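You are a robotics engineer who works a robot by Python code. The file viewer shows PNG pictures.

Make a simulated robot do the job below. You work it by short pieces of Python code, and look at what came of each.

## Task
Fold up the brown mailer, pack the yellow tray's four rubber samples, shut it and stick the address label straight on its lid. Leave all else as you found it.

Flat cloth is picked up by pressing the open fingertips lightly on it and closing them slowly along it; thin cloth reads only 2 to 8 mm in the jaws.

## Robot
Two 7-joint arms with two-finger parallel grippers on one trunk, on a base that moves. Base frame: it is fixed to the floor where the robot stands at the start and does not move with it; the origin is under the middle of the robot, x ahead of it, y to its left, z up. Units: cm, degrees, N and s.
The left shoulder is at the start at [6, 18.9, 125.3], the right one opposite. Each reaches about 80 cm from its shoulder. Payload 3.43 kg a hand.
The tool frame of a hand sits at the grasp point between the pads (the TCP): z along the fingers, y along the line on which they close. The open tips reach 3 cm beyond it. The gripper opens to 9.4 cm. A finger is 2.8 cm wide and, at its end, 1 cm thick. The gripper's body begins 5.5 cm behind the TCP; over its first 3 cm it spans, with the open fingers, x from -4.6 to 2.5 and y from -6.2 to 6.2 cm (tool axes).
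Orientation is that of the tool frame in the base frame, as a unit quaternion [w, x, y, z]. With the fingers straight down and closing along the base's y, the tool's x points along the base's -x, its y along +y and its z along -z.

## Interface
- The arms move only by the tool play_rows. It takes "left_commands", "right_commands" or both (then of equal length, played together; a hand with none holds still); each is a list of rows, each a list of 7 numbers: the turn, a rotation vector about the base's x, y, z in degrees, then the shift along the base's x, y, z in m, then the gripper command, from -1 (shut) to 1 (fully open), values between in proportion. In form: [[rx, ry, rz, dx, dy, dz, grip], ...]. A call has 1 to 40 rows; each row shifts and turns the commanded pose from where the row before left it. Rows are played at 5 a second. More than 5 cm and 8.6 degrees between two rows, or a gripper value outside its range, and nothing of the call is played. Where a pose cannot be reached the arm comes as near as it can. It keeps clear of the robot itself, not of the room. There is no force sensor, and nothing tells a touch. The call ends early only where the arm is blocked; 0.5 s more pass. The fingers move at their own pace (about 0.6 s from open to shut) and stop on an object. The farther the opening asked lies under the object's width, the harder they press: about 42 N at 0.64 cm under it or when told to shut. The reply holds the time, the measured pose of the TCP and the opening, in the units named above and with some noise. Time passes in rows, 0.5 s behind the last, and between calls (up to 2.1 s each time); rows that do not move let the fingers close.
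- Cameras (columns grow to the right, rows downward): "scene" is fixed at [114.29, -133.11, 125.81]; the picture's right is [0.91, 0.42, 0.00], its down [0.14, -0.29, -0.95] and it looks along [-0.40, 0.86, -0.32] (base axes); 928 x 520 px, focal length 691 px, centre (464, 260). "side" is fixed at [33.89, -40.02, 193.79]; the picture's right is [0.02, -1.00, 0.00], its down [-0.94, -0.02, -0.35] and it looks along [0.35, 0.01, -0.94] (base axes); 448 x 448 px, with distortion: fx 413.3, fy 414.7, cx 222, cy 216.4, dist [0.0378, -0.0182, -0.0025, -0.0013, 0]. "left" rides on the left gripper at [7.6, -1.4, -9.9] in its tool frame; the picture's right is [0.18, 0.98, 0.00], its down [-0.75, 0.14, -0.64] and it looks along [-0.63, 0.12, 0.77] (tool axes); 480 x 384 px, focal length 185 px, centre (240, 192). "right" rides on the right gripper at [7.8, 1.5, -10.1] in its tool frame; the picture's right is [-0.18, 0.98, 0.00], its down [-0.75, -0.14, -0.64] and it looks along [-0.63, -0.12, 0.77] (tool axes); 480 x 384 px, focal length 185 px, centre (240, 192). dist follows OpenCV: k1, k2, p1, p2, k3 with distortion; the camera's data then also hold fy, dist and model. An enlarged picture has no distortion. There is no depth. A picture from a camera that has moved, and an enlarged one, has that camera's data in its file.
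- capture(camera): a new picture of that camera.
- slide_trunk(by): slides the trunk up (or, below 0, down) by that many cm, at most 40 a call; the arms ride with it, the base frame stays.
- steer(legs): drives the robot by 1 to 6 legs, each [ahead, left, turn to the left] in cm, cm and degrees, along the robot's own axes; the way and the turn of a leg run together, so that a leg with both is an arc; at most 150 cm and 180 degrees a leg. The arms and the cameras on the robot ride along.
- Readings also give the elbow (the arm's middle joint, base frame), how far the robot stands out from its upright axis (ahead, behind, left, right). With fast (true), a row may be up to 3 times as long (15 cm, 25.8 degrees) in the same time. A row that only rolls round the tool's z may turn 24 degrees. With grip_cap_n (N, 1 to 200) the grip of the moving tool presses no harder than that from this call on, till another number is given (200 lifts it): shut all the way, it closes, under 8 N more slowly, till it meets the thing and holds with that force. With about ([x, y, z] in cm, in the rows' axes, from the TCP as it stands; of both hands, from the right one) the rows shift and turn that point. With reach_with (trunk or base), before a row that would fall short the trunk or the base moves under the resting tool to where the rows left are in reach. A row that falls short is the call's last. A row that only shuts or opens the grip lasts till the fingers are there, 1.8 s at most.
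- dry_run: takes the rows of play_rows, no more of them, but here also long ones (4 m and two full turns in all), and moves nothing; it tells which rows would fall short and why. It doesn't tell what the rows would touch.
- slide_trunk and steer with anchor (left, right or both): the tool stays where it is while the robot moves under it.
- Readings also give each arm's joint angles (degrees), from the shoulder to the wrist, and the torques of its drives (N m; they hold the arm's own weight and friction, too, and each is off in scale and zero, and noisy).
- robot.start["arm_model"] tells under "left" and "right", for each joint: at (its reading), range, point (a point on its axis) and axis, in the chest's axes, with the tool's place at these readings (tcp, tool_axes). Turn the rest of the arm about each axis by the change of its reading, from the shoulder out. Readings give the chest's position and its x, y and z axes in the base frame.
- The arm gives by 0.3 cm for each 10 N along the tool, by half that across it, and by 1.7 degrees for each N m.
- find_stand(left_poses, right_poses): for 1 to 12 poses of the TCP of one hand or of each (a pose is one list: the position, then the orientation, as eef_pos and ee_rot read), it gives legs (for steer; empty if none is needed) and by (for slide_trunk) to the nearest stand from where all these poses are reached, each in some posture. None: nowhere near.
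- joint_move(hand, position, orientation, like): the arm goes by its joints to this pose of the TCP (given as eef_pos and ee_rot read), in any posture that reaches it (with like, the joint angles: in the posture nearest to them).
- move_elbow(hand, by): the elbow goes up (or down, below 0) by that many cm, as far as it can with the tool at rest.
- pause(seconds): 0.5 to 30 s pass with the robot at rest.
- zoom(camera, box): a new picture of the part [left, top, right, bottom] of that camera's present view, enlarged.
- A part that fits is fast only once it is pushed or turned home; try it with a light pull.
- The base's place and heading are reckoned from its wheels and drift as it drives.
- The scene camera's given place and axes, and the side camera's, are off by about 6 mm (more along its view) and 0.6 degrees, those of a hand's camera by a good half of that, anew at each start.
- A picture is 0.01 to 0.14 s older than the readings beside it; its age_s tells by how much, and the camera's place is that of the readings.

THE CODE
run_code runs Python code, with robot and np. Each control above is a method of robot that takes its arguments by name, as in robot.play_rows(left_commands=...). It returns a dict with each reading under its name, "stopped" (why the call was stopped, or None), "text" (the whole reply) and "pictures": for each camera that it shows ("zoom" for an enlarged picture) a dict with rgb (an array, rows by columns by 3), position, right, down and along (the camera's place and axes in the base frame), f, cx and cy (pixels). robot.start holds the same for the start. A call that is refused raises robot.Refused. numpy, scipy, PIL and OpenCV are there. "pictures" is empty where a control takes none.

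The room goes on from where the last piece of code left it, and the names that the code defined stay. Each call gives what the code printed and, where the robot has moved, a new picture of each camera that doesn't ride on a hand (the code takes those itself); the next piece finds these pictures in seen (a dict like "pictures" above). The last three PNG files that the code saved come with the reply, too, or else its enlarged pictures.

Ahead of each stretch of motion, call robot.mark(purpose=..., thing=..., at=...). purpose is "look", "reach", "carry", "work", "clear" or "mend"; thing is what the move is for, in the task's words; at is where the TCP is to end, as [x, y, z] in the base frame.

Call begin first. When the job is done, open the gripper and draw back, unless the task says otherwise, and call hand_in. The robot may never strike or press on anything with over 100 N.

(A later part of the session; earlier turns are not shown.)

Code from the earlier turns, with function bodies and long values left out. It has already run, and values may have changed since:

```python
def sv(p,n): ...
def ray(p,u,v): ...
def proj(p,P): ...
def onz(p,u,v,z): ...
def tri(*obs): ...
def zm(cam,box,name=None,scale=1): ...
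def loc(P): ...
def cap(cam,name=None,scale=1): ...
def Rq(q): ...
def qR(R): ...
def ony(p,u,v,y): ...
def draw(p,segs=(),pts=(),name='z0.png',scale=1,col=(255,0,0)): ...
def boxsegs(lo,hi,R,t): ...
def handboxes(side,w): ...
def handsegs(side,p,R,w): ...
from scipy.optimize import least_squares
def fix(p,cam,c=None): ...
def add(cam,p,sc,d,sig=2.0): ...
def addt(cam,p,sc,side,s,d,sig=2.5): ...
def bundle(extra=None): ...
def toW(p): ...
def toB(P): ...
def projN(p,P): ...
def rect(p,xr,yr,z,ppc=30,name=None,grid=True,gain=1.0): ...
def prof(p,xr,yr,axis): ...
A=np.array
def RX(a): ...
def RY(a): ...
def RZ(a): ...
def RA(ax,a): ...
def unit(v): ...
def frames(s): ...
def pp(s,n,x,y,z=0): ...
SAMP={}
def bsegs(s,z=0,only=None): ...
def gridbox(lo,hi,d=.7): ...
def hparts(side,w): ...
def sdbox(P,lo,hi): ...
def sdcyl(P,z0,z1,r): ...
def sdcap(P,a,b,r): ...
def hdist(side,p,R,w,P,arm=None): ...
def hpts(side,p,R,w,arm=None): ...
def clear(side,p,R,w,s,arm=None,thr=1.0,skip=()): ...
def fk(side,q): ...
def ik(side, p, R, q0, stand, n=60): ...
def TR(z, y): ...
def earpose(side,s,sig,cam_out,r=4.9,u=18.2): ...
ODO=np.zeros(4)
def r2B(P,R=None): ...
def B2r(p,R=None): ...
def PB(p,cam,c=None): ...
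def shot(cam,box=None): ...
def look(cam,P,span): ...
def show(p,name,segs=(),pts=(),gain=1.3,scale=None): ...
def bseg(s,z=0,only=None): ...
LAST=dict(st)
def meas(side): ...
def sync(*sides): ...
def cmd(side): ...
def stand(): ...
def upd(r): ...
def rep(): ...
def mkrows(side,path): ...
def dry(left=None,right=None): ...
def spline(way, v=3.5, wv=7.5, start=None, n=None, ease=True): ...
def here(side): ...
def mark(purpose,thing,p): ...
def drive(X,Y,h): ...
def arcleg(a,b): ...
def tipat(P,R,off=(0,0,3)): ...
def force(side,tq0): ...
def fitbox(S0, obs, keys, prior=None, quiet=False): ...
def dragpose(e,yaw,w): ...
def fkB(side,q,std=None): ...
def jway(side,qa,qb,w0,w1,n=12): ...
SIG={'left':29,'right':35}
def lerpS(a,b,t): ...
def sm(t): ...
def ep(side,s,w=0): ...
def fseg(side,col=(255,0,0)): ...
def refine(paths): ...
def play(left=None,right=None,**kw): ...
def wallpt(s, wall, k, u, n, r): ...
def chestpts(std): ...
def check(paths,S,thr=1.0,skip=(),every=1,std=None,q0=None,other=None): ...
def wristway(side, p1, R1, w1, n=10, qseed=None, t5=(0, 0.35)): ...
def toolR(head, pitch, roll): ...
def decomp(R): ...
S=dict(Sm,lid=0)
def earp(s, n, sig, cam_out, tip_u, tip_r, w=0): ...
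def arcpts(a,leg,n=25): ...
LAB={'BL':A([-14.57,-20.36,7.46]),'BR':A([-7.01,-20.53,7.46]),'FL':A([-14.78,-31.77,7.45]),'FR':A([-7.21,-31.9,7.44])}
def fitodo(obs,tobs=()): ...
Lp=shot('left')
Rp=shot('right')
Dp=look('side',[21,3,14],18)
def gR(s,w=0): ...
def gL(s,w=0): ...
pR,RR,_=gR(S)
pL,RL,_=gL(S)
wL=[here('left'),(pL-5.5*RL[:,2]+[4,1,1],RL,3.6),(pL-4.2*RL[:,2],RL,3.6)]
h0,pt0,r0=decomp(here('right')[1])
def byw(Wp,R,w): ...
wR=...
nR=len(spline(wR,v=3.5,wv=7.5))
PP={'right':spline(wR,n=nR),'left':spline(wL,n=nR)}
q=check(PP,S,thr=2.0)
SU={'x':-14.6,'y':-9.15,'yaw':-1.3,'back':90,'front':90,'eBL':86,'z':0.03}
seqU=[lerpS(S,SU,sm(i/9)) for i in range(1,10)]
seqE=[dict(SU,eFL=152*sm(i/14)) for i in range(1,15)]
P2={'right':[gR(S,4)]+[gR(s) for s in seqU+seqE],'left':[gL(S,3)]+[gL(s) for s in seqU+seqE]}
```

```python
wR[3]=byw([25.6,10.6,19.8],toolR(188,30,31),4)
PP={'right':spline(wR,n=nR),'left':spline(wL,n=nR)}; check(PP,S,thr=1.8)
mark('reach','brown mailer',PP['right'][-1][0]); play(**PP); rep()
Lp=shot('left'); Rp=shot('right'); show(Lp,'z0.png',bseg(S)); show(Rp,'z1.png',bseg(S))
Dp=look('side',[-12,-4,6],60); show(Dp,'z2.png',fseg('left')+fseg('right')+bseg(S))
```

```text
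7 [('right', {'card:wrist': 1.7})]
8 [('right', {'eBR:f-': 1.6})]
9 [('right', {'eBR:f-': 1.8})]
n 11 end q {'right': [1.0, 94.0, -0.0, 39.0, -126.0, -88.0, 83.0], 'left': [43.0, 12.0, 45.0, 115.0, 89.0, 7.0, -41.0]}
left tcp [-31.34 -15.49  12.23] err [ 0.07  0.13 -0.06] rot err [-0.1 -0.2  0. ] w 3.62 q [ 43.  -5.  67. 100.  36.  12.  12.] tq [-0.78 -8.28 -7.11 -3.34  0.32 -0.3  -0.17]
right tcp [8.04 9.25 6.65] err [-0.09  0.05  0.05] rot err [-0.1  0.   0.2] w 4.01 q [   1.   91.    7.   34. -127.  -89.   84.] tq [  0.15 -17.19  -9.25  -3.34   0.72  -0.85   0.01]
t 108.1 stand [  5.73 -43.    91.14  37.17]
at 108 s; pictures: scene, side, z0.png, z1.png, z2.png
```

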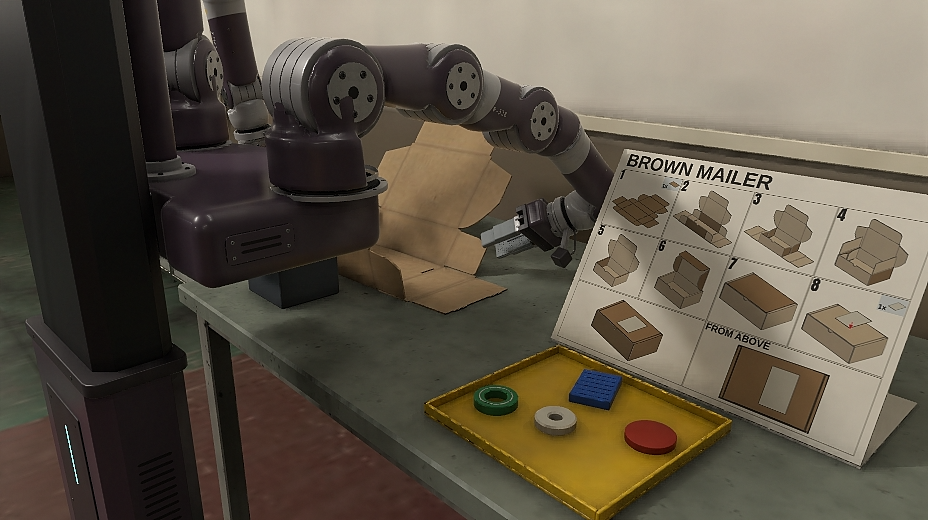

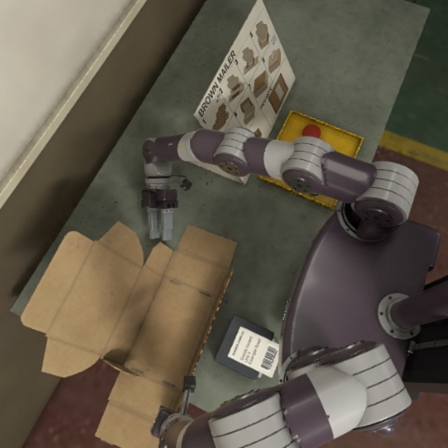

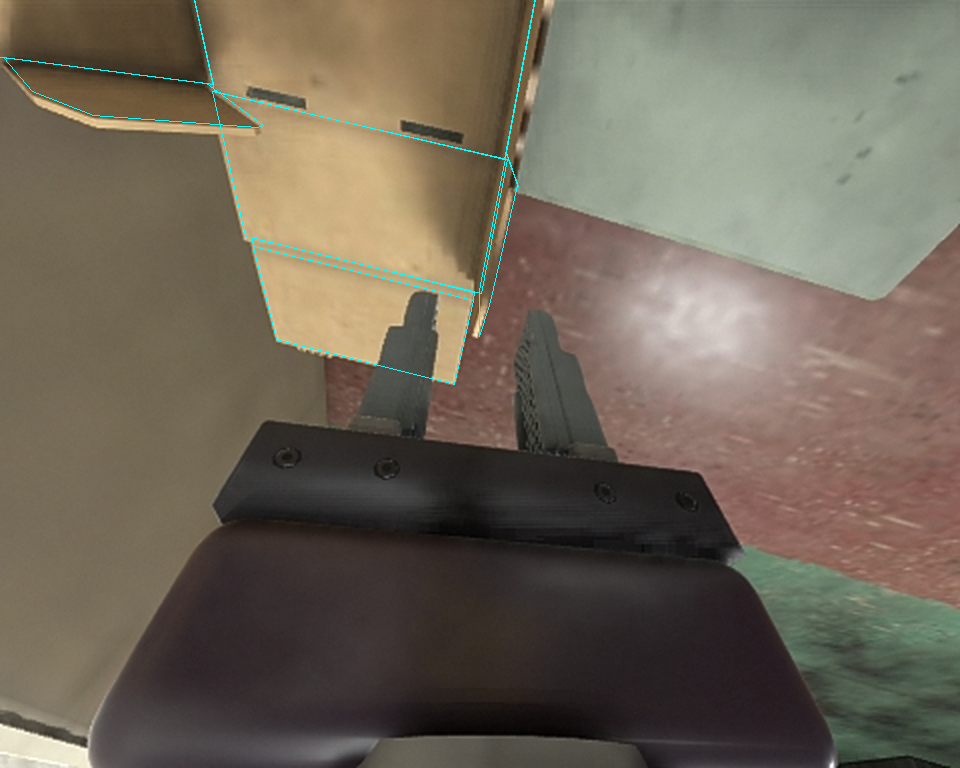

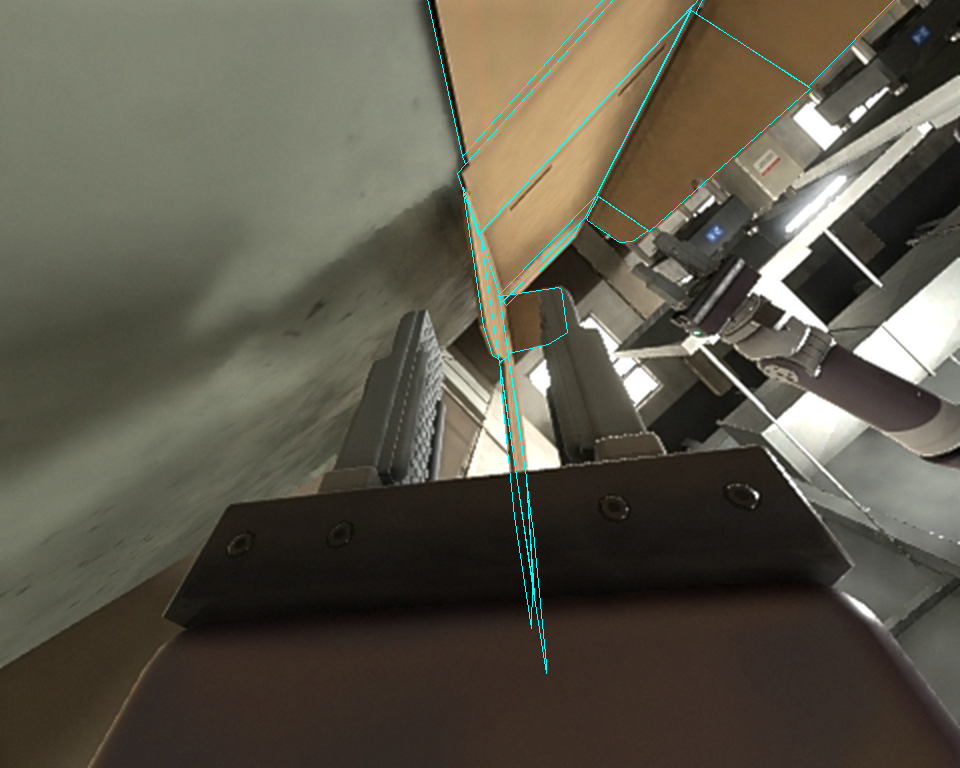

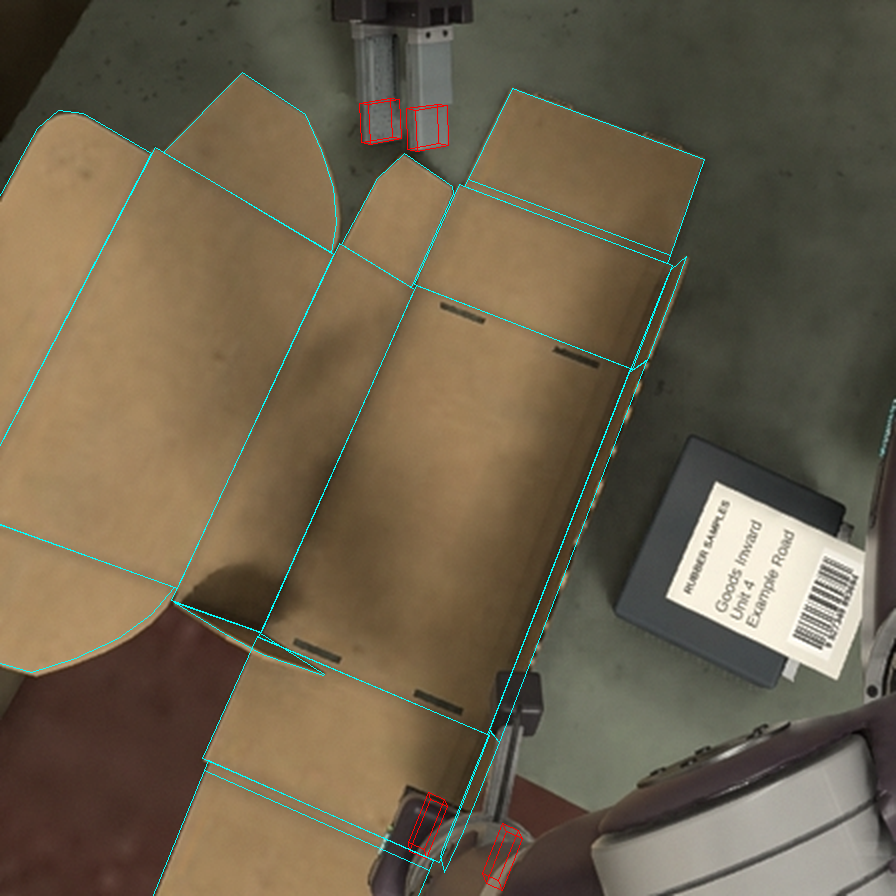

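```python
PA={'right':spline([here('right'),gR(S,2.2)],n=3,ease=False)+[gR(S)]*4,'left':spline([here('left'),gL(S,2.2)],n=3,ease=False)+[gL(S)]*4}
mark('reach','brown mailer',gR(S)[0]); play(**PA,grip_cap_n=14); print([LAST[s+'_gripper_width'] for s in SIG])
if all(.05<LAST[s+'_gripper_width']<.62 for s in SIG):
    mark('work','brown mailer',gR(SU)[0]); play(right=[gR(s) for s in seqU],left=[gL(s) for s in seqU]); S=dict(SU)
rep()
Lp=shot('left'); show(Lp,'z0.png',bseg(S))
Sp=look('scene',[-8,-8,8],50); show(Sp,'z1.png',bseg(S))
Dp=look('side',[-14,-8,6],50); show(Dp,'z2.png',fseg('left')+fseg('right')+bseg(S))
```

```text
[0.22, 0.25]
left tcp [-32.4  -16.72   8.26] err [-0.1   0.16 -0.02] rot err [-0.2 -0.4 -0. ] w 0.22 q [ 42.  32.  28. 118.   8.   2.  38.] tq [ -0.93 -11.5   -5.14  -1.62   0.21  -0.36  -0.07]
right tcp [ 5.88 -1.41  6.48] err [-0.13  0.08  0.18] rot err [ 0.1  0.1 -0. ] w 0.27 q [ -2.  44.  50.  76. -93. -55.  12.] tq [ -0.18 -12.03  -7.12  -1.47  -0.13  -1.28  -0.01]
t 113.8 stand [  5.7  -43.    91.14  37.17]
at 114 s; pictures: scene, side, z0.png, z1.png, z2.png
```

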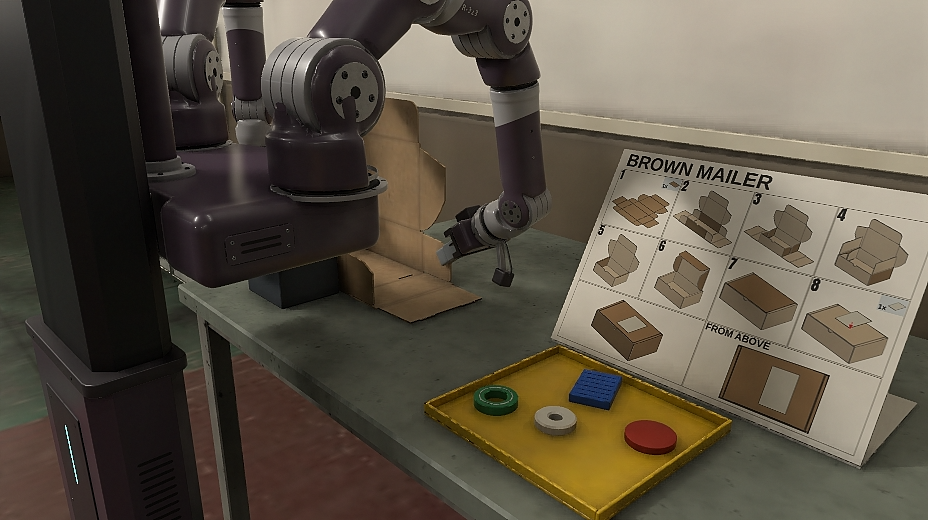

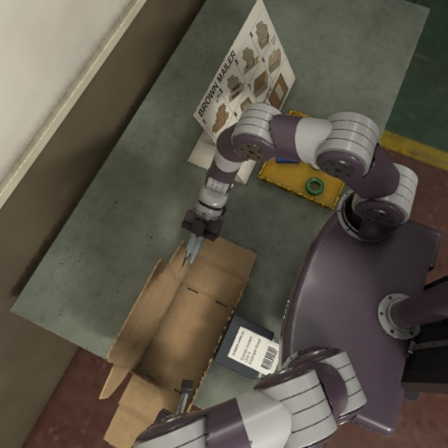

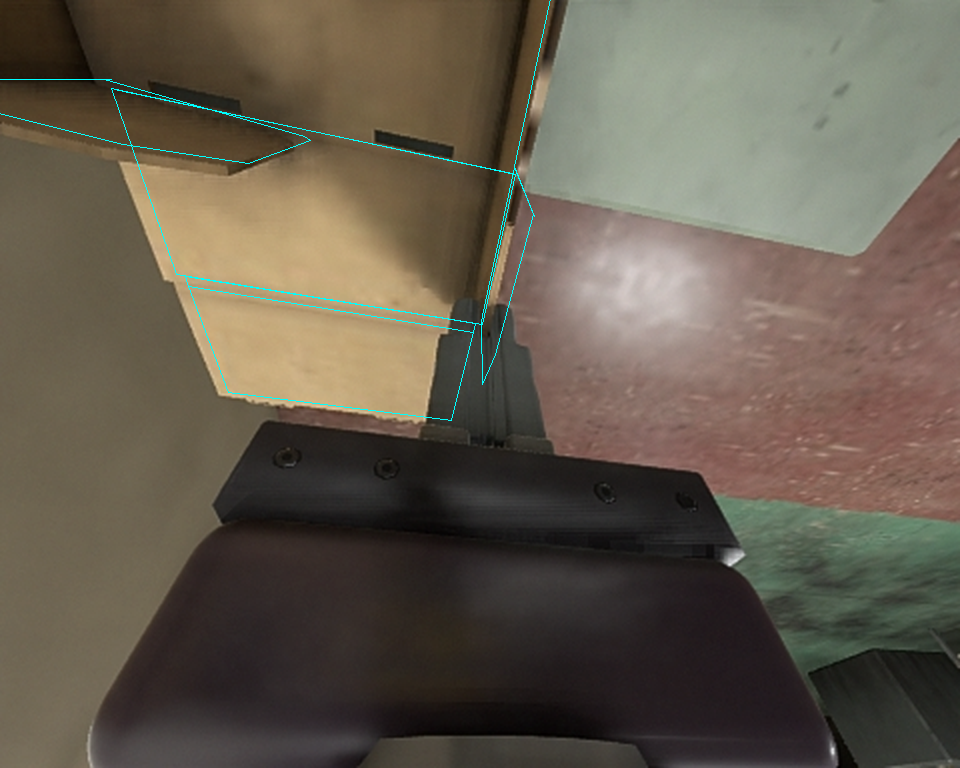

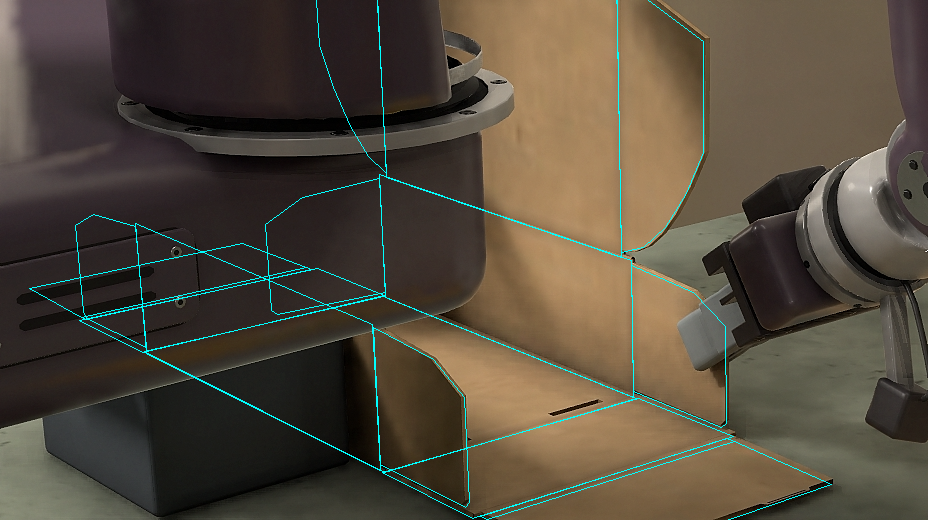

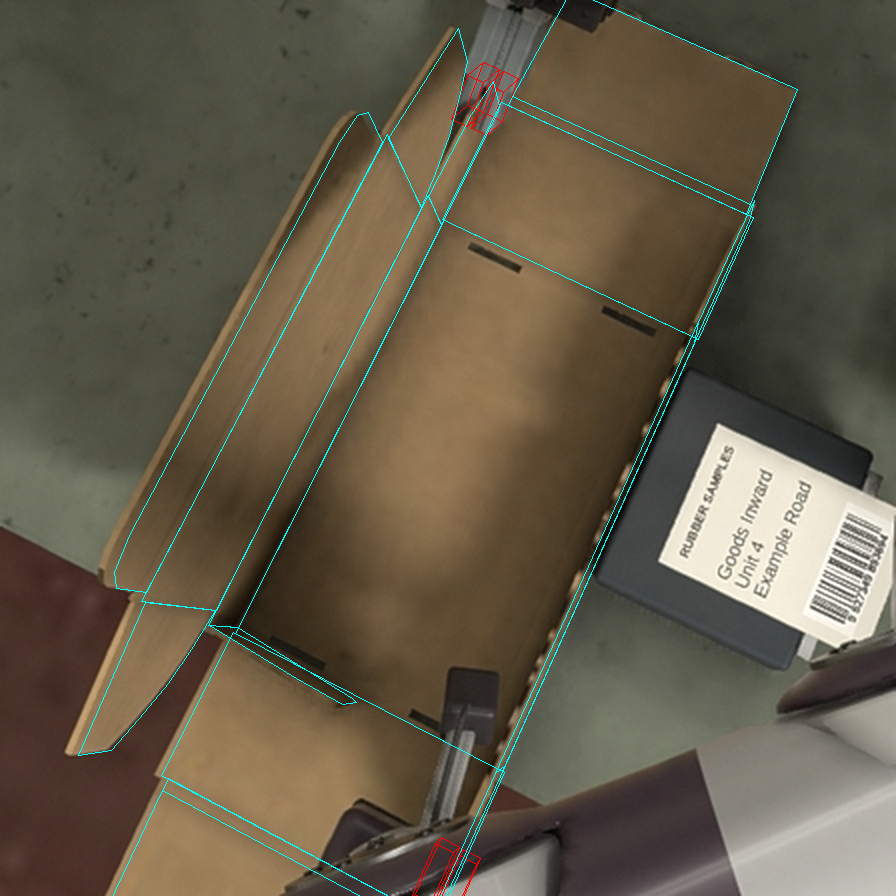

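```python
SU2=dict(SU,front=88.3)
seqE=[dict(SU,front=90-1.7*sm(i/4),eFL=151*np.interp(i/12,[0,.12,.85,1],[0,.05,.93,1])) for i in range(1,13)]
def rollrows(f,seq,w=0): return [f(s,w) for s in seq]
PE=rollrows(gL,seqE); r=dry(left=PE)
mark('work','brown mailer',PE[-1][0]); play(left=PE,grip_cap_n=9); rep()
Lp=shot('left'); show(Lp,'z0.png',bseg(seqE[-1]))
Dp=look('side',[-18,-10,6],40); show(Dp,'z2.png',fseg('left')+bseg(seqE[-1]))
```

```text
dry: every row is in reach
left tcp [-22.14 -14.72   8.37] err [0.18 0.06 0.02] rot err [-0.5  0.1 -0.2] w 0.25 q [ 21.   7.  62. 106.   6.   4. -90.] tq [-0.54 -9.02 -5.96 -1.96  0.2  -0.13 -0.07]
right tcp [ 6.04 -1.42  6.4 ] err [0.04 0.07 0.1 ] rot err [ 0.  -0.  -0.1] w 0.27 q [ -2.  44.  50.  76. -93. -55.  13.] tq [ -0.45 -13.13  -7.01  -1.28   0.04  -1.23   0.  ]
t 118.4 stand [  5.75 -43.01  91.14  37.17]
at 118 s; pictures: scene, side, z0.png, z2.png
```

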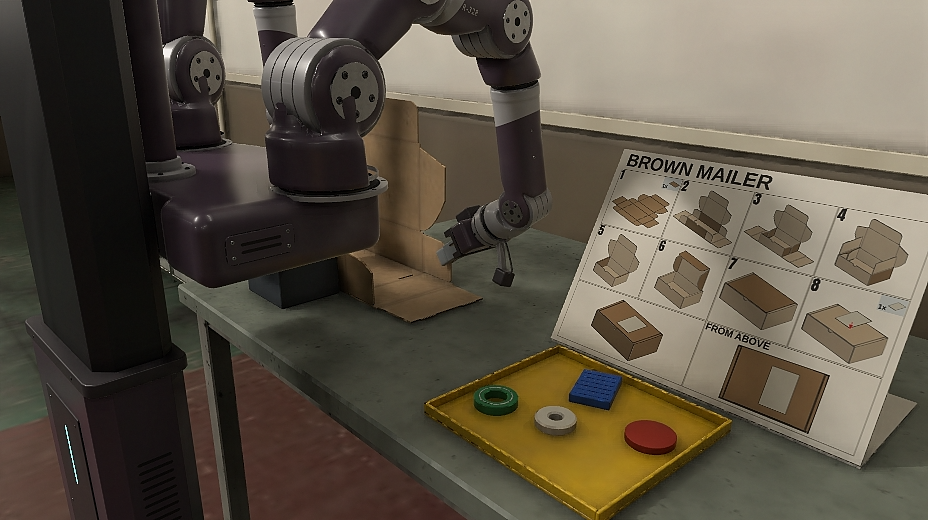

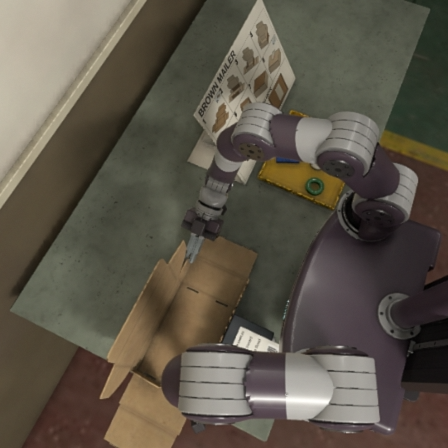

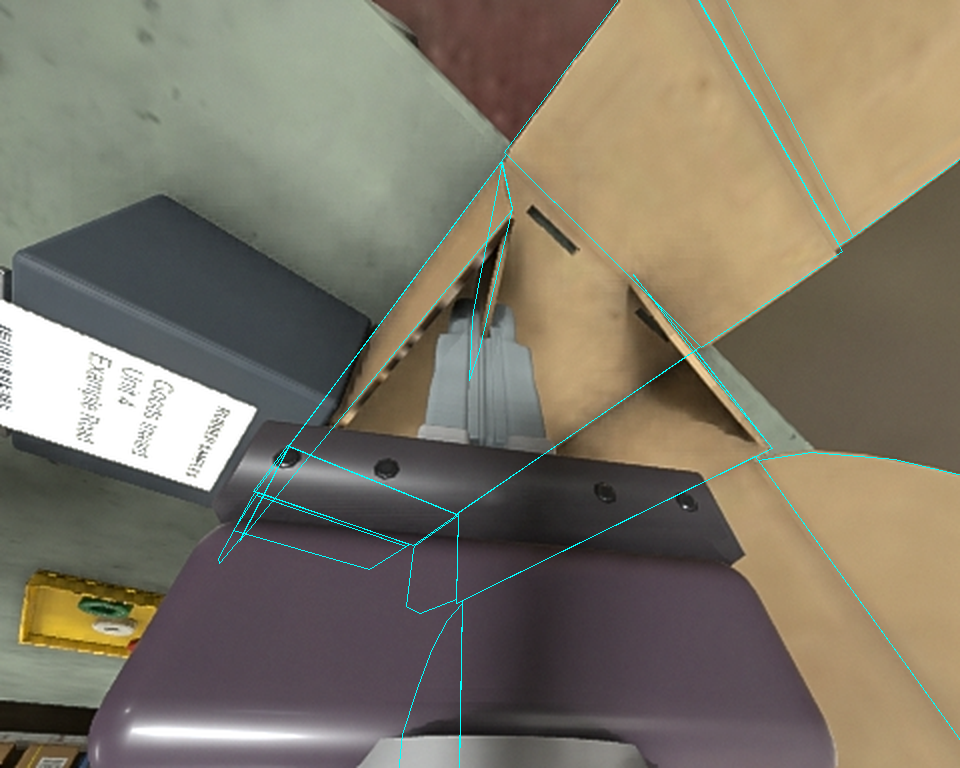

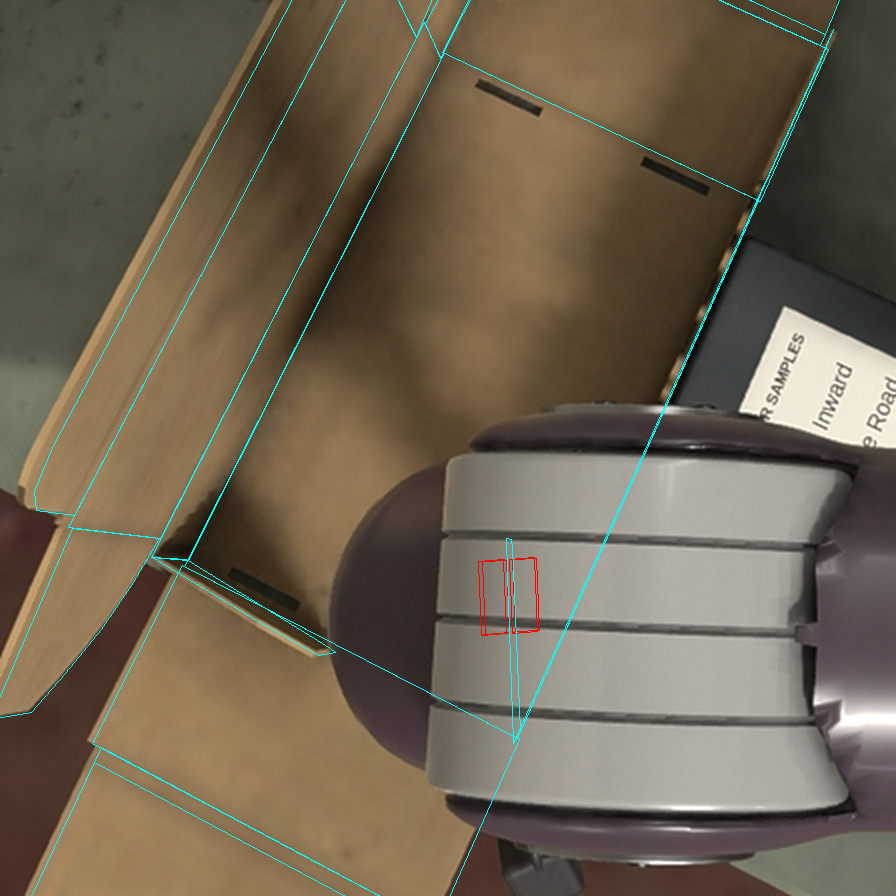

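```python
def boxR(s): return RZ(s['yaw'])
def fdist(side,p,R,w,s,names,keys):
    F=frames(s); P=np.vstack([SAMP[n]@F[n][0].T+F[n][1] for n in names]); Q=(P-p)@R; H=hparts(side,w)
    return min(sdbox(Q,*H[k]).min() for k in keys)-.15
def sweep(side,Sb,k,plan):
    # k=-1 left wall, +1 right wall. plan rows: beta, gamma, pitch, rho (from strip end), y, opening or None (straddle)
    c='L' if k<0 else 'R'; out=[];seq=[]
    for be,ga,pt,rho,yy,w in plan:
        s=dict(Sb); s['o'+c]=be; s['s'+c]=ga/2; s['i'+c]=ga/2
        R=boxR(s)@toolR(90,pt,0); inn=boxR(s)@A([-k,0,0.]); sg=1 if R[:,1]@inn>0 else -1; keys=('f+','g+') if sg>0 else ('f-','g-')
        nrm=frames(s)['i'+c][0][:,2]; P=pp(s,'i'+c,k*(20.99+rho),yy,-.15); ww=.3 if w is None else w
        for it in range(3 if w is None else 1):
            p=P-R@A([0,sg*(ww/2+.5),3])-3.0*nrm
            for j in range(25):
                d=fdist(side,p,R,max(ww,.01),s,['i'+c],keys); p=p+nrm*d*.9
                if abs(d)<.01: break
            if w is None:
                pad=(p+R@A([0,sg*ww/2,3])-pp(s,'o'+c,k*18,0,-.15))@inn; ww=pad+np.interp(ga,[90,130,170],[.9,.45,.2])
        out.append((p,R,ww)); seq.append(s)
    return out,seq
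SW=dict(SU,front=88.3,back=87.5,eFL=88,eBL=87)
plan=[(0,0,8,5.2,-3.3,0),(4,0,8,5.2,-3.3,0),(10,0,8,5.2,-3.3,0),(18,0,9,5.2,-3.3,0),(27,0,11,5.2,-3.3,0),(36,0,14,5.2,-3.3,0),(45,0,18,5.2,-3.3,0),(53,0,23,5.2,-3.2,0),(61,0,30,5.2,-3,0),(68,0,38,5.2,-2.6,0),(74,0,46,5.2,-2,0),(79,0,54,5.2,-1.4,0),(84,0,62,5.3,-.8,0),(88,0,69,5.4,-.3,0),
 (90,6,74,5.6,0,0),(90,20,75,5.6,0,1.5),(90,36,75,5.6,0,3.5),(90,53,75,5.6,0,5.5),(90,70,75,5.6,0,6.8),(90,87,75,5.6,0,7.0),(90,104,75,5.6,0,None),(90,120,75,5.6,0,None),(90,135,75,5.7,0,None),(90,148,75,5.8,0,None),(90,159,75,5.9,0,None),(90,168,75,6,0,None)]
PS,seqS=sweep('left',SW,-1,plan)
print(A([[*p,w] for p,R,w in PS]).round(1).tolist())
seqB=[dict(SU,front=88.3,eFL=151-57*sm(i/5)) for i in range(1,6)]; PB_=rollrows(gL,seqB); pe,Re,_=PB_[-1]; PB_+=[(pe,Re,1.0),(pe,Re,1.6)]
p1,R1,_=PS[0]
go=spline([PB_[-1],(pe+[0,0,4.2],Re,1.6),(A([-34,-18,11.5]),toolR(89,62,0),.8),(p1+[0,-7.5,3],toolR(89,28,0),0),(p1+[0,-4.5,-1.3],toolR(89,10,0),0),(p1+[0,0,-.9],R1,0)],v=3.5)
PRr=[gR(dict(SU,back=90-2.5*sm(i/4))) for i in range(1,5)]
q=check({'left':go,'right':PRr},SW,thr=1.0,skip=('eBR',),q0={'left':A([25,10,55,108,0,-3,-25.]),'right':A(LAST['right_joint angles'])})
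check({'left':PS,'right':PRr[-1:]},seqS,thr=1.0,skip=('eBR','iL'),q0=q)
r=dry(left=PB_+go); r=dry(left=PB_[::3]+go[::2]+PS)
```

```text
[[-41.4, -14.8, -1.8, 0.0], [-41.6, -14.8, -0.9, 0.0], [-41.7, -14.8, 0.5, 0.0], [-41.6, -14.8, 2.4, 0.0], [-41.2, -14.8, 4.5, 0.0], [-40.5, -14.8, 6.6, 0.0], [-39.6, -14.7, 8.6, 0.0], [-38.4, -14.6, 10.4, 0.0], [-36.7, -14.2, 12.3, 0.0], [-34.9, -13.7, 13.9, 0.0], [-33.3, -12.8, 14.9, 0.0], [-31.9, -11.9, 15.7, 0.0], [-30.5, -11.0, 16.4, 0.0], [-29.4, -10.2, 16.8, 0.0], [-27.7, -9.7, 17.2, 0.0], [-27.0, -9.6, 17.0, 1.5], [-26.5, -9.7, 16.5, 3.5], [-26.0, -9.7, 15.4, 5.5], [-25.6, -9.7, 13.9, 6.8], [-25.2, -9.7, 12.2, 7.0], [-24.8, -9.7, 10.5, 6.5], [-24.9, -9.7, 8.9, 5.9], [-25.1, -9.7, 7.7, 5.2], [-25.5, -9.7, 6.5, 4.2], [-25.9, -9.7, 5.8, 3.3], [-26.3, -9.7, 5.3, 2.4]]
0 [('left', {'eFL:f+': 0.0})]
9 [('left', {}, ('IK', 1.8, [92.0, 33.0, 86.0, 53.0, 81.0, 55.0, -170.0]))]
10 [('left', {}, ('IK', 4.4, [93.0, 42.0, 81.0, 51.0, 81.0, 55.0, -172.0]))]
11 [('left', {}, ('IK', 7.0, [93.0, 50.0, 81.0, 44.0, 83.0, 55.0, -172.0]))]
12 [('left', {}, ('IK', 9.5, [90.0, 56.0, 82.0, 36.0, 86.0, 55.0, -172.0]))]
13 [('left', {}, ('IK', 9.8, [83.0, 56.0, 95.0, 16.0, 92.0, 55.0, -166.0]))]
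14 [('left', {'iL:g-': 0.9}, ('IK', 9.6, [80.0, 56.0, 95.0, 13.0, 95.0, 55.0, -165.0]))]
n 15 end q {'left': [80.0, 56.0, 95.0, 13.0, 95.0, 55.0, -165.0], 'right': [-1.0, 51.0, 38.0, 83.0, -94.0, -55.0, 13.0]}
0 [('left', {}, ('IK', 9.6, [80.0, 53.0, 95.0, 18.0, 95.0, 55.0, -166.0]))]
1 [('left', {}, ('IK', 9.6, [80.0, 50.0, 95.0, 21.0, 95.0, 55.0, -166.0]))]
2 [('left', {}, ('IK', 9.6, [80.0, 45.0, 95.0, 26.0, 95.0, 55.0, -167.0]))]
3 [('left', {}, ('IK', 9.3, [80.0, 38.0, 95.0, 34.0, 95.0, 55.0, -167.0]))]
4 [('left', {}, ('IK', 8.5, [80.0, 31.0, 95.0, 42.0, 95.0, 55.0, -168.0]))]
5 [('left', {}, ('IK', 7.3, [79.0, 23.0, 95.0, 50.0, 95.0, 55.0, -168.0]))]
6 [('left', {}, ('IK', 5.8, [78.0, 15.0, 95.0, 59.0, 95.0, 55.0, -168.0]))]
7 [('left', {}, ('IK', 3.8, [77.0, 7.0, 95.0, 66.0, 95.0, 55.0, -167.0]))]
8 [('left', {}, ('IK', 1.1, [75.0, -2.0, 95.0, 75.0, 95.0, 55.0, -166.0]))]
20 [('left', {'eFL:f+': 0.9, 'oL:f+': 0.7, 'sL:f+': 0.7})]
21 [('left', {'eFL:f+': 0.6, 'eBL:f+': 0.5, 'oL:f+': 0.6, 'sL:f+': 0.6})]
22 [('left', {'eFL:f+': 0.5, 'eBL:f+': 0.3, 'oL:g+': 0.4, 'sL:g+': 0.4})]
23 [('left', {'eFL:f+': 0.4, 'eBL:f+': 0.2, 'oL:f+': 0.3, 'sL:g+': 0.3})]
24 [('left', {'eFL:f+': 0.3, 'eBL:f+': 0.2, 'oL:g+': 0.3, 'sL:g+': 0.3})]
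25 [('left', {'eFL:g+': 0.3, 'eBL:g+': 0.1, 'oL:g+': 0.2, 'sL:g+': 0.2})]
n 26 end q {'left': [29.0, 3.0, 82.0, 82.0, 97.0, 8.0, -127.0], 'right': [-1.0, 57.0, 25.0, 92.0, -92.0, -55.0, 10.0]}
dry: left hand would fall short: row 17, 18, 19, 20, 21, 22 (row 17: joint 6, 7 at its end (1 is at the shoulder); short by 0.9 cm and 4.0 degrees; another posture of the arm reaches the last pose; with reach_with the robot looks for a place from which the rows are in reach)
dry: left hand would fall short: row 9, 10, 11, 12, 13, 14, 15, 16, 17, 18, 19, 20 (row 9: joint 6, 7 at its end (1 is at the shoulder); short by 3.4 cm and 11.0 degrees; another posture of the arm reaches the last pose; with reach_with the robot looks for a place from which the rows are in reach)
at 118 s; pictures: scene, side
```

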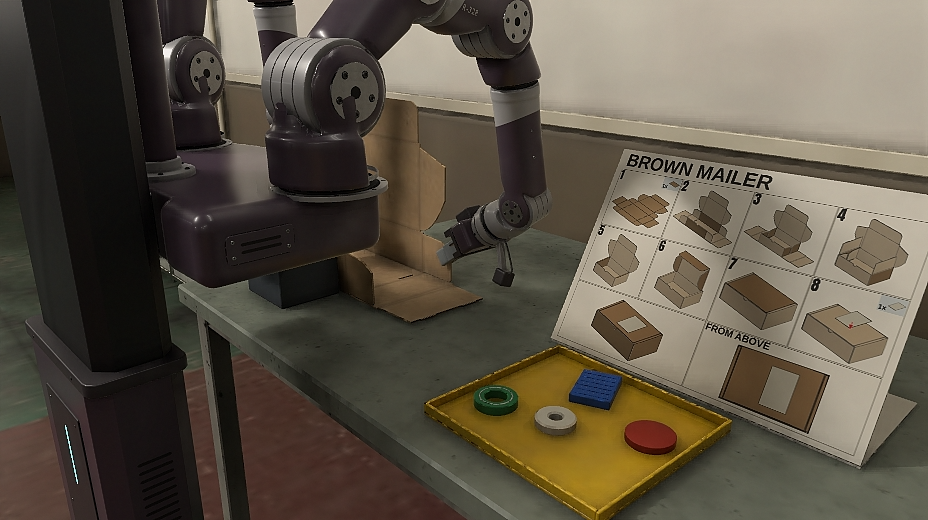

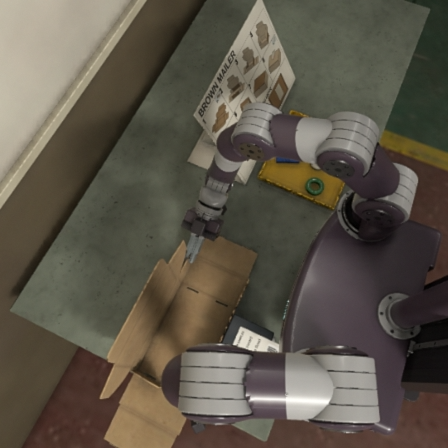

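```python
def tilt(Rv,head,ang): return RA(RZ(head)@A([0,-1,0.]),ang)@Rv   # tip a down-pointing tool toward heading
Rv=toolR(89,90,0); print(tilt(Rv,128,20)[:,2])
go=spline([PB_[-1],(pe+[0,0,4.0],Re,1.6),(A([-31.5,-12.5,13]),tilt(Rv,131,17),1.2),(A([-37,-16,11.5]),tilt(Rv,122,35),.6),(p1+[-.3,-7.3,5],toolR(96,36,0),0),(p1+[0,-6.3,-.6],toolR(89,17,0),0),(p1+[0,0,-.9],R1,0)],v=3.5)
q=check({'left':go,'right':PRr},SW,thr=1.2,skip=('eBR',),q0={'left':A([27,10,55,108,0,3,-25.]),'right':A(LAST['right_joint angles'])})
check({'left':PS,'right':PRr[-1:]},seqS,thr=.1,skip=('eBR','iL'),q0=q)
r=dry(left=PB_+go); r=dry(left=PB_[::3]+go[::2]+PS)
```

```text
[-0.21  0.27 -0.94]
0 [('left', {'eFL:f+': 0.0})]
4 [('left', {}, ('IK', 0.8, [38.0, -18.0, 84.0, 95.0, -153.0, 4.0, 113.0]))]
5 [('left', {}, ('IK', 2.7, [40.0, -18.0, 87.0, 95.0, -164.0, 14.0, 124.0]))]
6 [('left', {}, ('IK', 5.6, [44.0, -18.0, 93.0, 90.0, -164.0, 17.0, 124.0]))]
14 [('left', {'iL:g-': 1.1})]
15 [('left', {'iL:g-': 0.9})]
n 16 end q {'left': [84.0, 82.0, 42.0, 59.0, -86.0, -82.0, -4.0], 'right': [-1.0, 51.0, 37.0, 84.0, -94.0, -55.0, 13.0]}
n 26 end q {'left': [29.0, 22.0, 55.0, 102.0, -32.0, -14.0, 1.0], 'right': [-1.0, 57.0, 25.0, 92.0, -92.0, -55.0, 10.0]}
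dry: left hand would fall short: row 12 (row 12: joint 2 at its end (1 is at the shoulder); short by 1.4 cm and 5.0 degrees; another posture of the arm reaches the last pose; with reach_with the robot looks for a place from which the rows are in reach)
dry: every row is in reach
at 118 s; pictures: scene, side
```

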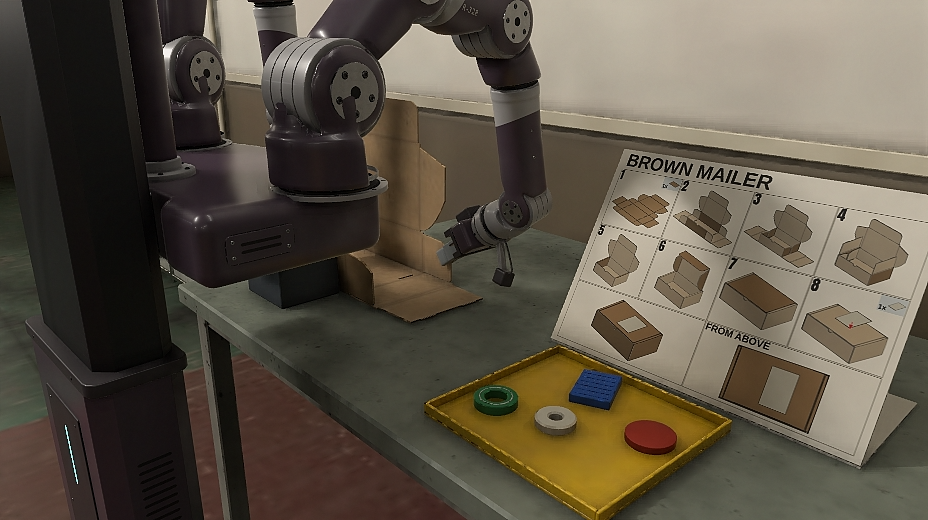

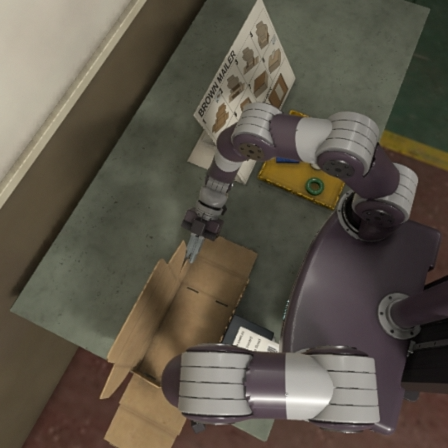

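```python
def mkgo(a,b,hd):
    return spline([PB_[-1],(pe+[0,0,4.0],Re,1.6),(A(a),tilt(Rv,hd,14),1.2),(A(b),tilt(Rv,hd,34),.6),(p1+[-2.0,-6.0,5],toolR(104,36,-8),0),(p1+[-.3,-6.3,-.6],toolR(91,17,0),0),(p1+[0,0,-.9],R1,0)],v=3.8)
for a,b,hd in [([-34,-10.5,12.5],[-42,-12,11],131),([-35,-10,12],[-43,-12,9.5],135),([-33,-10,12.5],[-41,-12,10],128)]:
    go=mkgo(a,b,hd); print(len(go)); r=dry(left=PB_+go)
    q=check({'left':go,'right':PRr},SW,thr=1.2,skip=('eBR',),q0={'left':A([27,10,55,108,0,3,-25.]),'right':A(LAST['right_joint angles'])})
```

```text
18
dry: every row is in reach
0 [('left', {'eFL:f+': 0.1})]
16 [('left', {'iL:g-': 1.1})]
17 [('left', {'iL:g-': 0.9})]
n 18 end q {'left': [84.0, 84.0, 37.0, 64.0, -86.0, -82.0, -5.0], 'right': [-1.0, 52.0, 36.0, 84.0, -94.0, -55.0, 13.0]}
19
dry: every row is in reach
0 [('left', {'eFL:f+': 0.1})]
17 [('left', {'iL:g-': 1.1})]
18 [('left', {'iL:g-': 0.9})]
n 19 end q {'left': [84.0, 84.0, 39.0, 62.0, -86.0, -82.0, -5.0], 'right': [-1.0, 52.0, 35.0, 85.0, -94.0, -55.0, 13.0]}
18
dry: every row is in reach
0 [('left', {'eFL:f+': 0.1})]
16 [('left', {'iL:g-': 1.1})]
17 [('left', {'iL:g-': 0.9})]
n 18 end q {'left': [84.0, 84.0, 37.0, 63.0, -86.0, -82.0, -5.0], 'right': [-1.0, 52.0, 36.0, 84.0, -94.0, -55.0, 13.0]}
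at 118 s; pictures: scene, side
```

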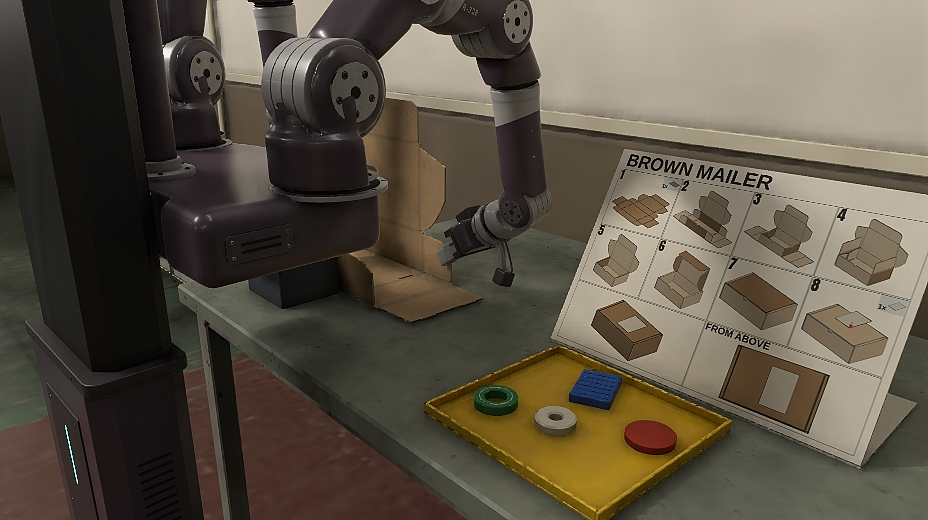

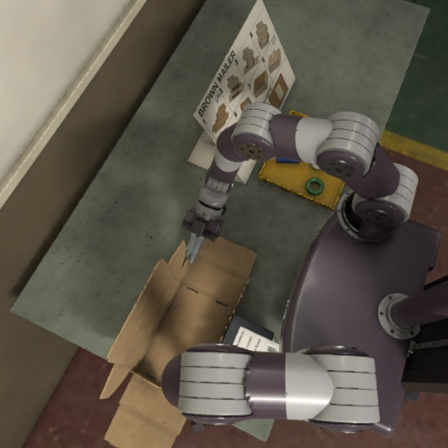

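```python
upd(robot.pause(seconds=4))
go=mkgo([-34,-10.5,12.5],[-42,-12,11],131)
mark('clear','brown mailer',pe+[0,0,4]); play(left=PB_)
mark('reach','brown mailer',go[-1][0]); play(left=go,right=PRr,grip_cap_n=200); S=dict(SW); rep()
Lp=shot('left'); show(Lp,'z0.png',bseg(S))
Rp=shot('right'); show(Rp,'z1.png',bseg(S))
Dp=look('side',[-22,-10,4],46); show(Dp,'z2.png',fseg('left')+bseg(S))
```

```text
left tcp [-41.49 -14.9   -2.71] err [-0.07 -0.09 -0.03] rot err [-0.3  0.2 -0.3] w 0.0 q [ 84.  78.  58.  41. -87. -82.   3.] tq [ -1.14 -12.85  -3.28  -1.42   0.34  -1.4   -0.13]
right tcp [ 6.15 -1.11  6.23] err [ 0.14  0.11 -0.06] rot err [ 0.2 -0.  -0.1] w 0.17 q [ -2.  46.  48.  75. -95. -55.  16.] tq [ -0.12 -13.03  -6.84  -1.29   0.04  -1.19  -0.06]
t 128.7 stand [  5.73 -43.05  91.15  37.63]
at 129 s; pictures: scene, side, z0.png, z1.png, z2.png
```

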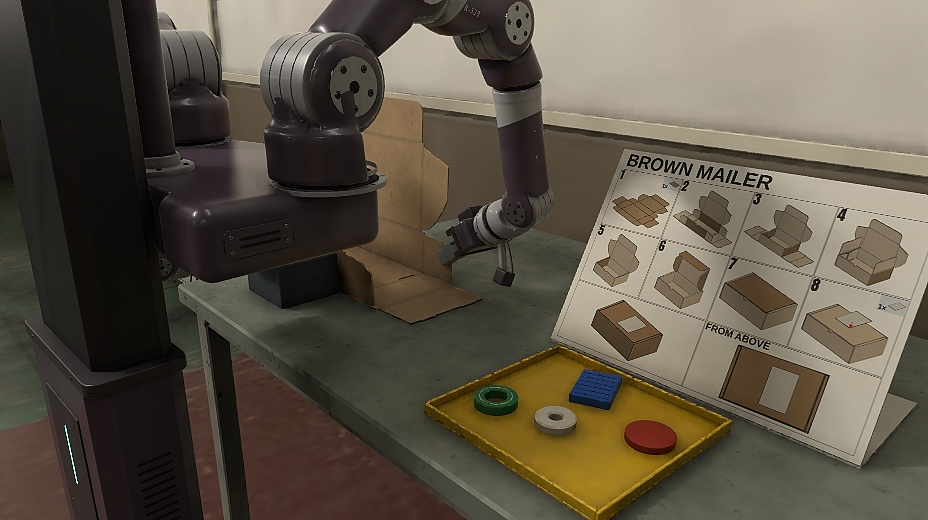

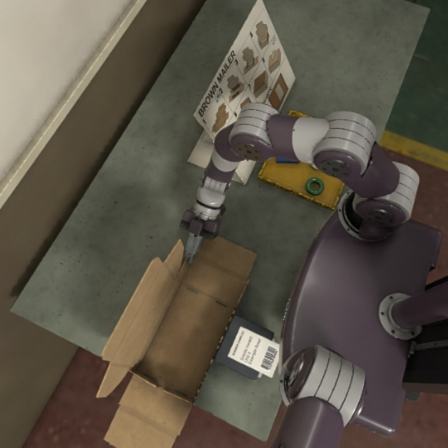

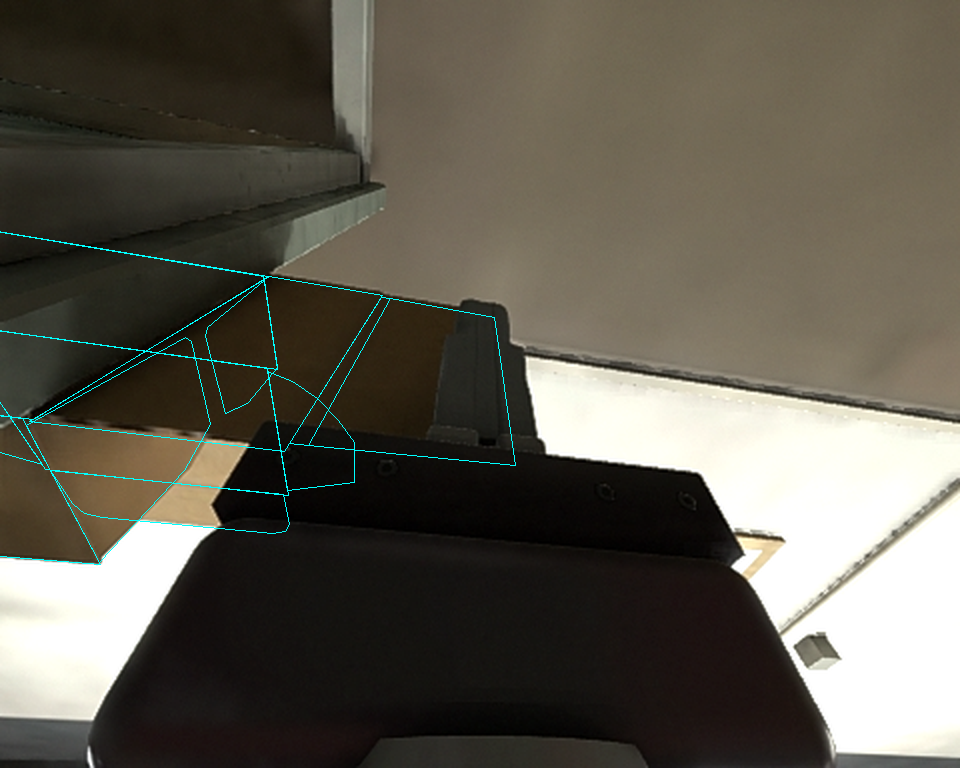

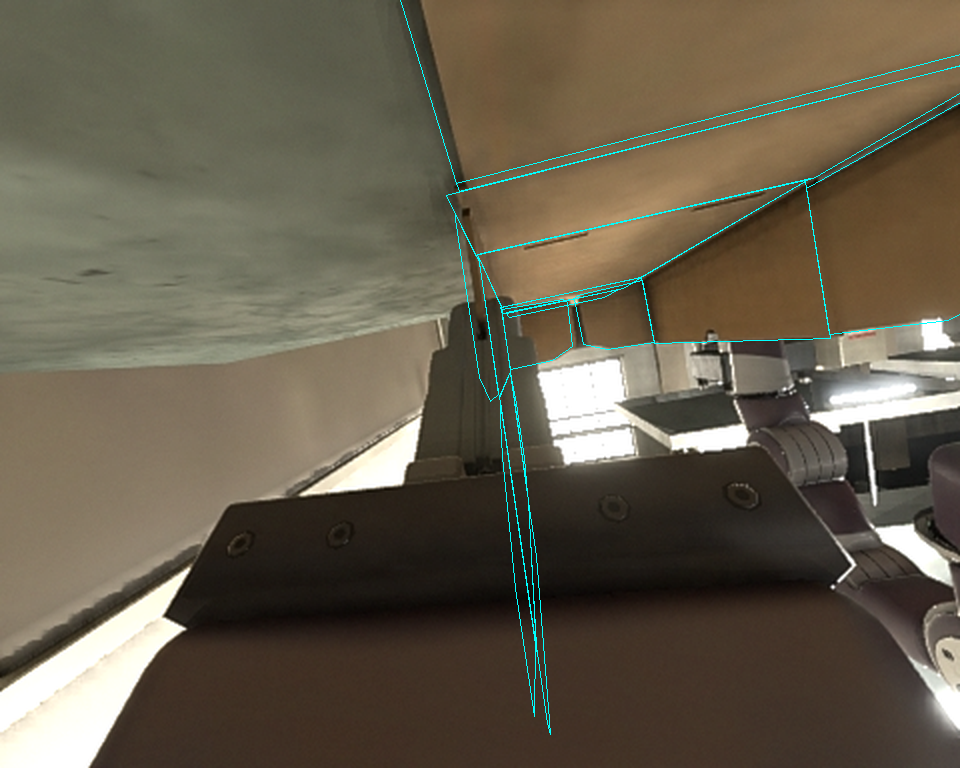

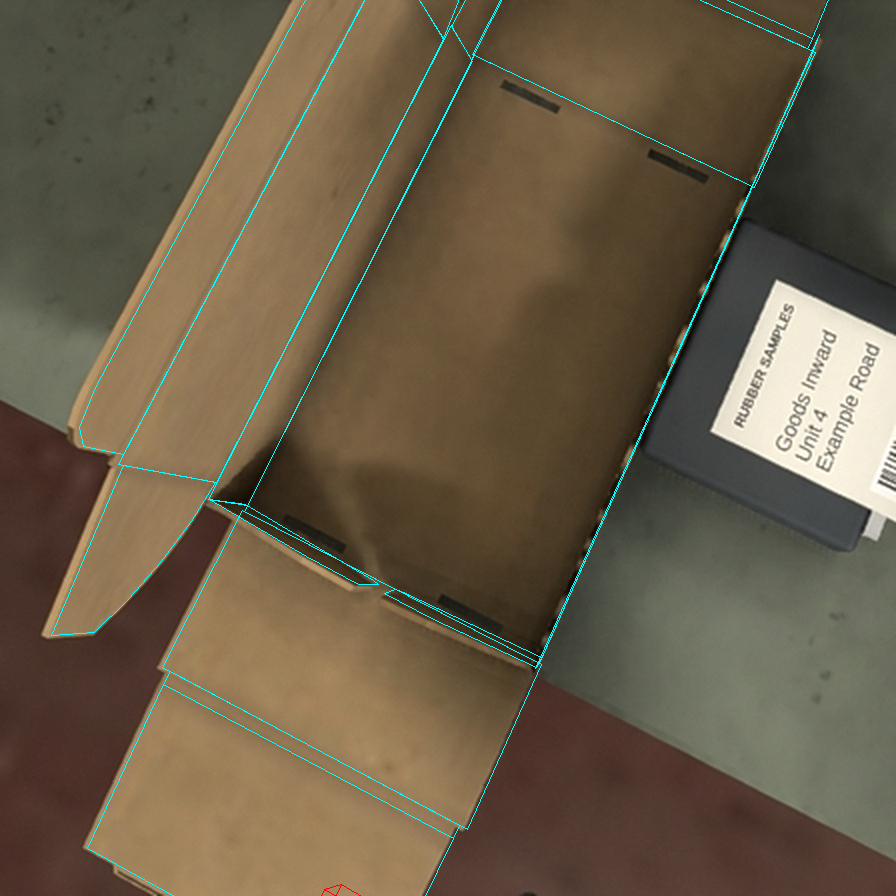

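```python
SW.update(x=-14.7,y=-9.08); PS,seqS=sweep('left',SW,-1,plan)
mark('work','brown mailer',PS[-1][0]); play(left=PS[:11]); S=dict(seqS[10]); rep()
Lp=shot('left'); show(Lp,'z0.png',bseg(S))
Rp=shot('right'); show(Rp,'z1.png',bseg(S))
Dp=look('side',[-22,-10,4],46); show(Dp,'z2.png',fseg('left')+bseg(S))
```

```text
left tcp [-33.46 -12.65  14.96] err [-0.06  0.09  0.01] rot err [-0.1  0.   0.1] w 0.0 q [ 61.   0.  68. 104. -71. -41.  10.] tq [-0.71 -7.85 -6.61 -1.78  0.17 -1.23 -0.14]
right tcp [ 6.03 -1.07  6.38] err [0.02 0.15 0.09] rot err [0.2 0.1 0. ] w 0.17 q [ -1.  47.  48.  74. -96. -56.  17.] tq [ -0.54 -12.27  -6.78  -1.16  -0.19  -1.38   0.  ]
t 131.5 stand [  5.76 -43.03  91.14  37.63]
at 131 s; pictures: scene, side, z0.png, z1.png, z2.png
```

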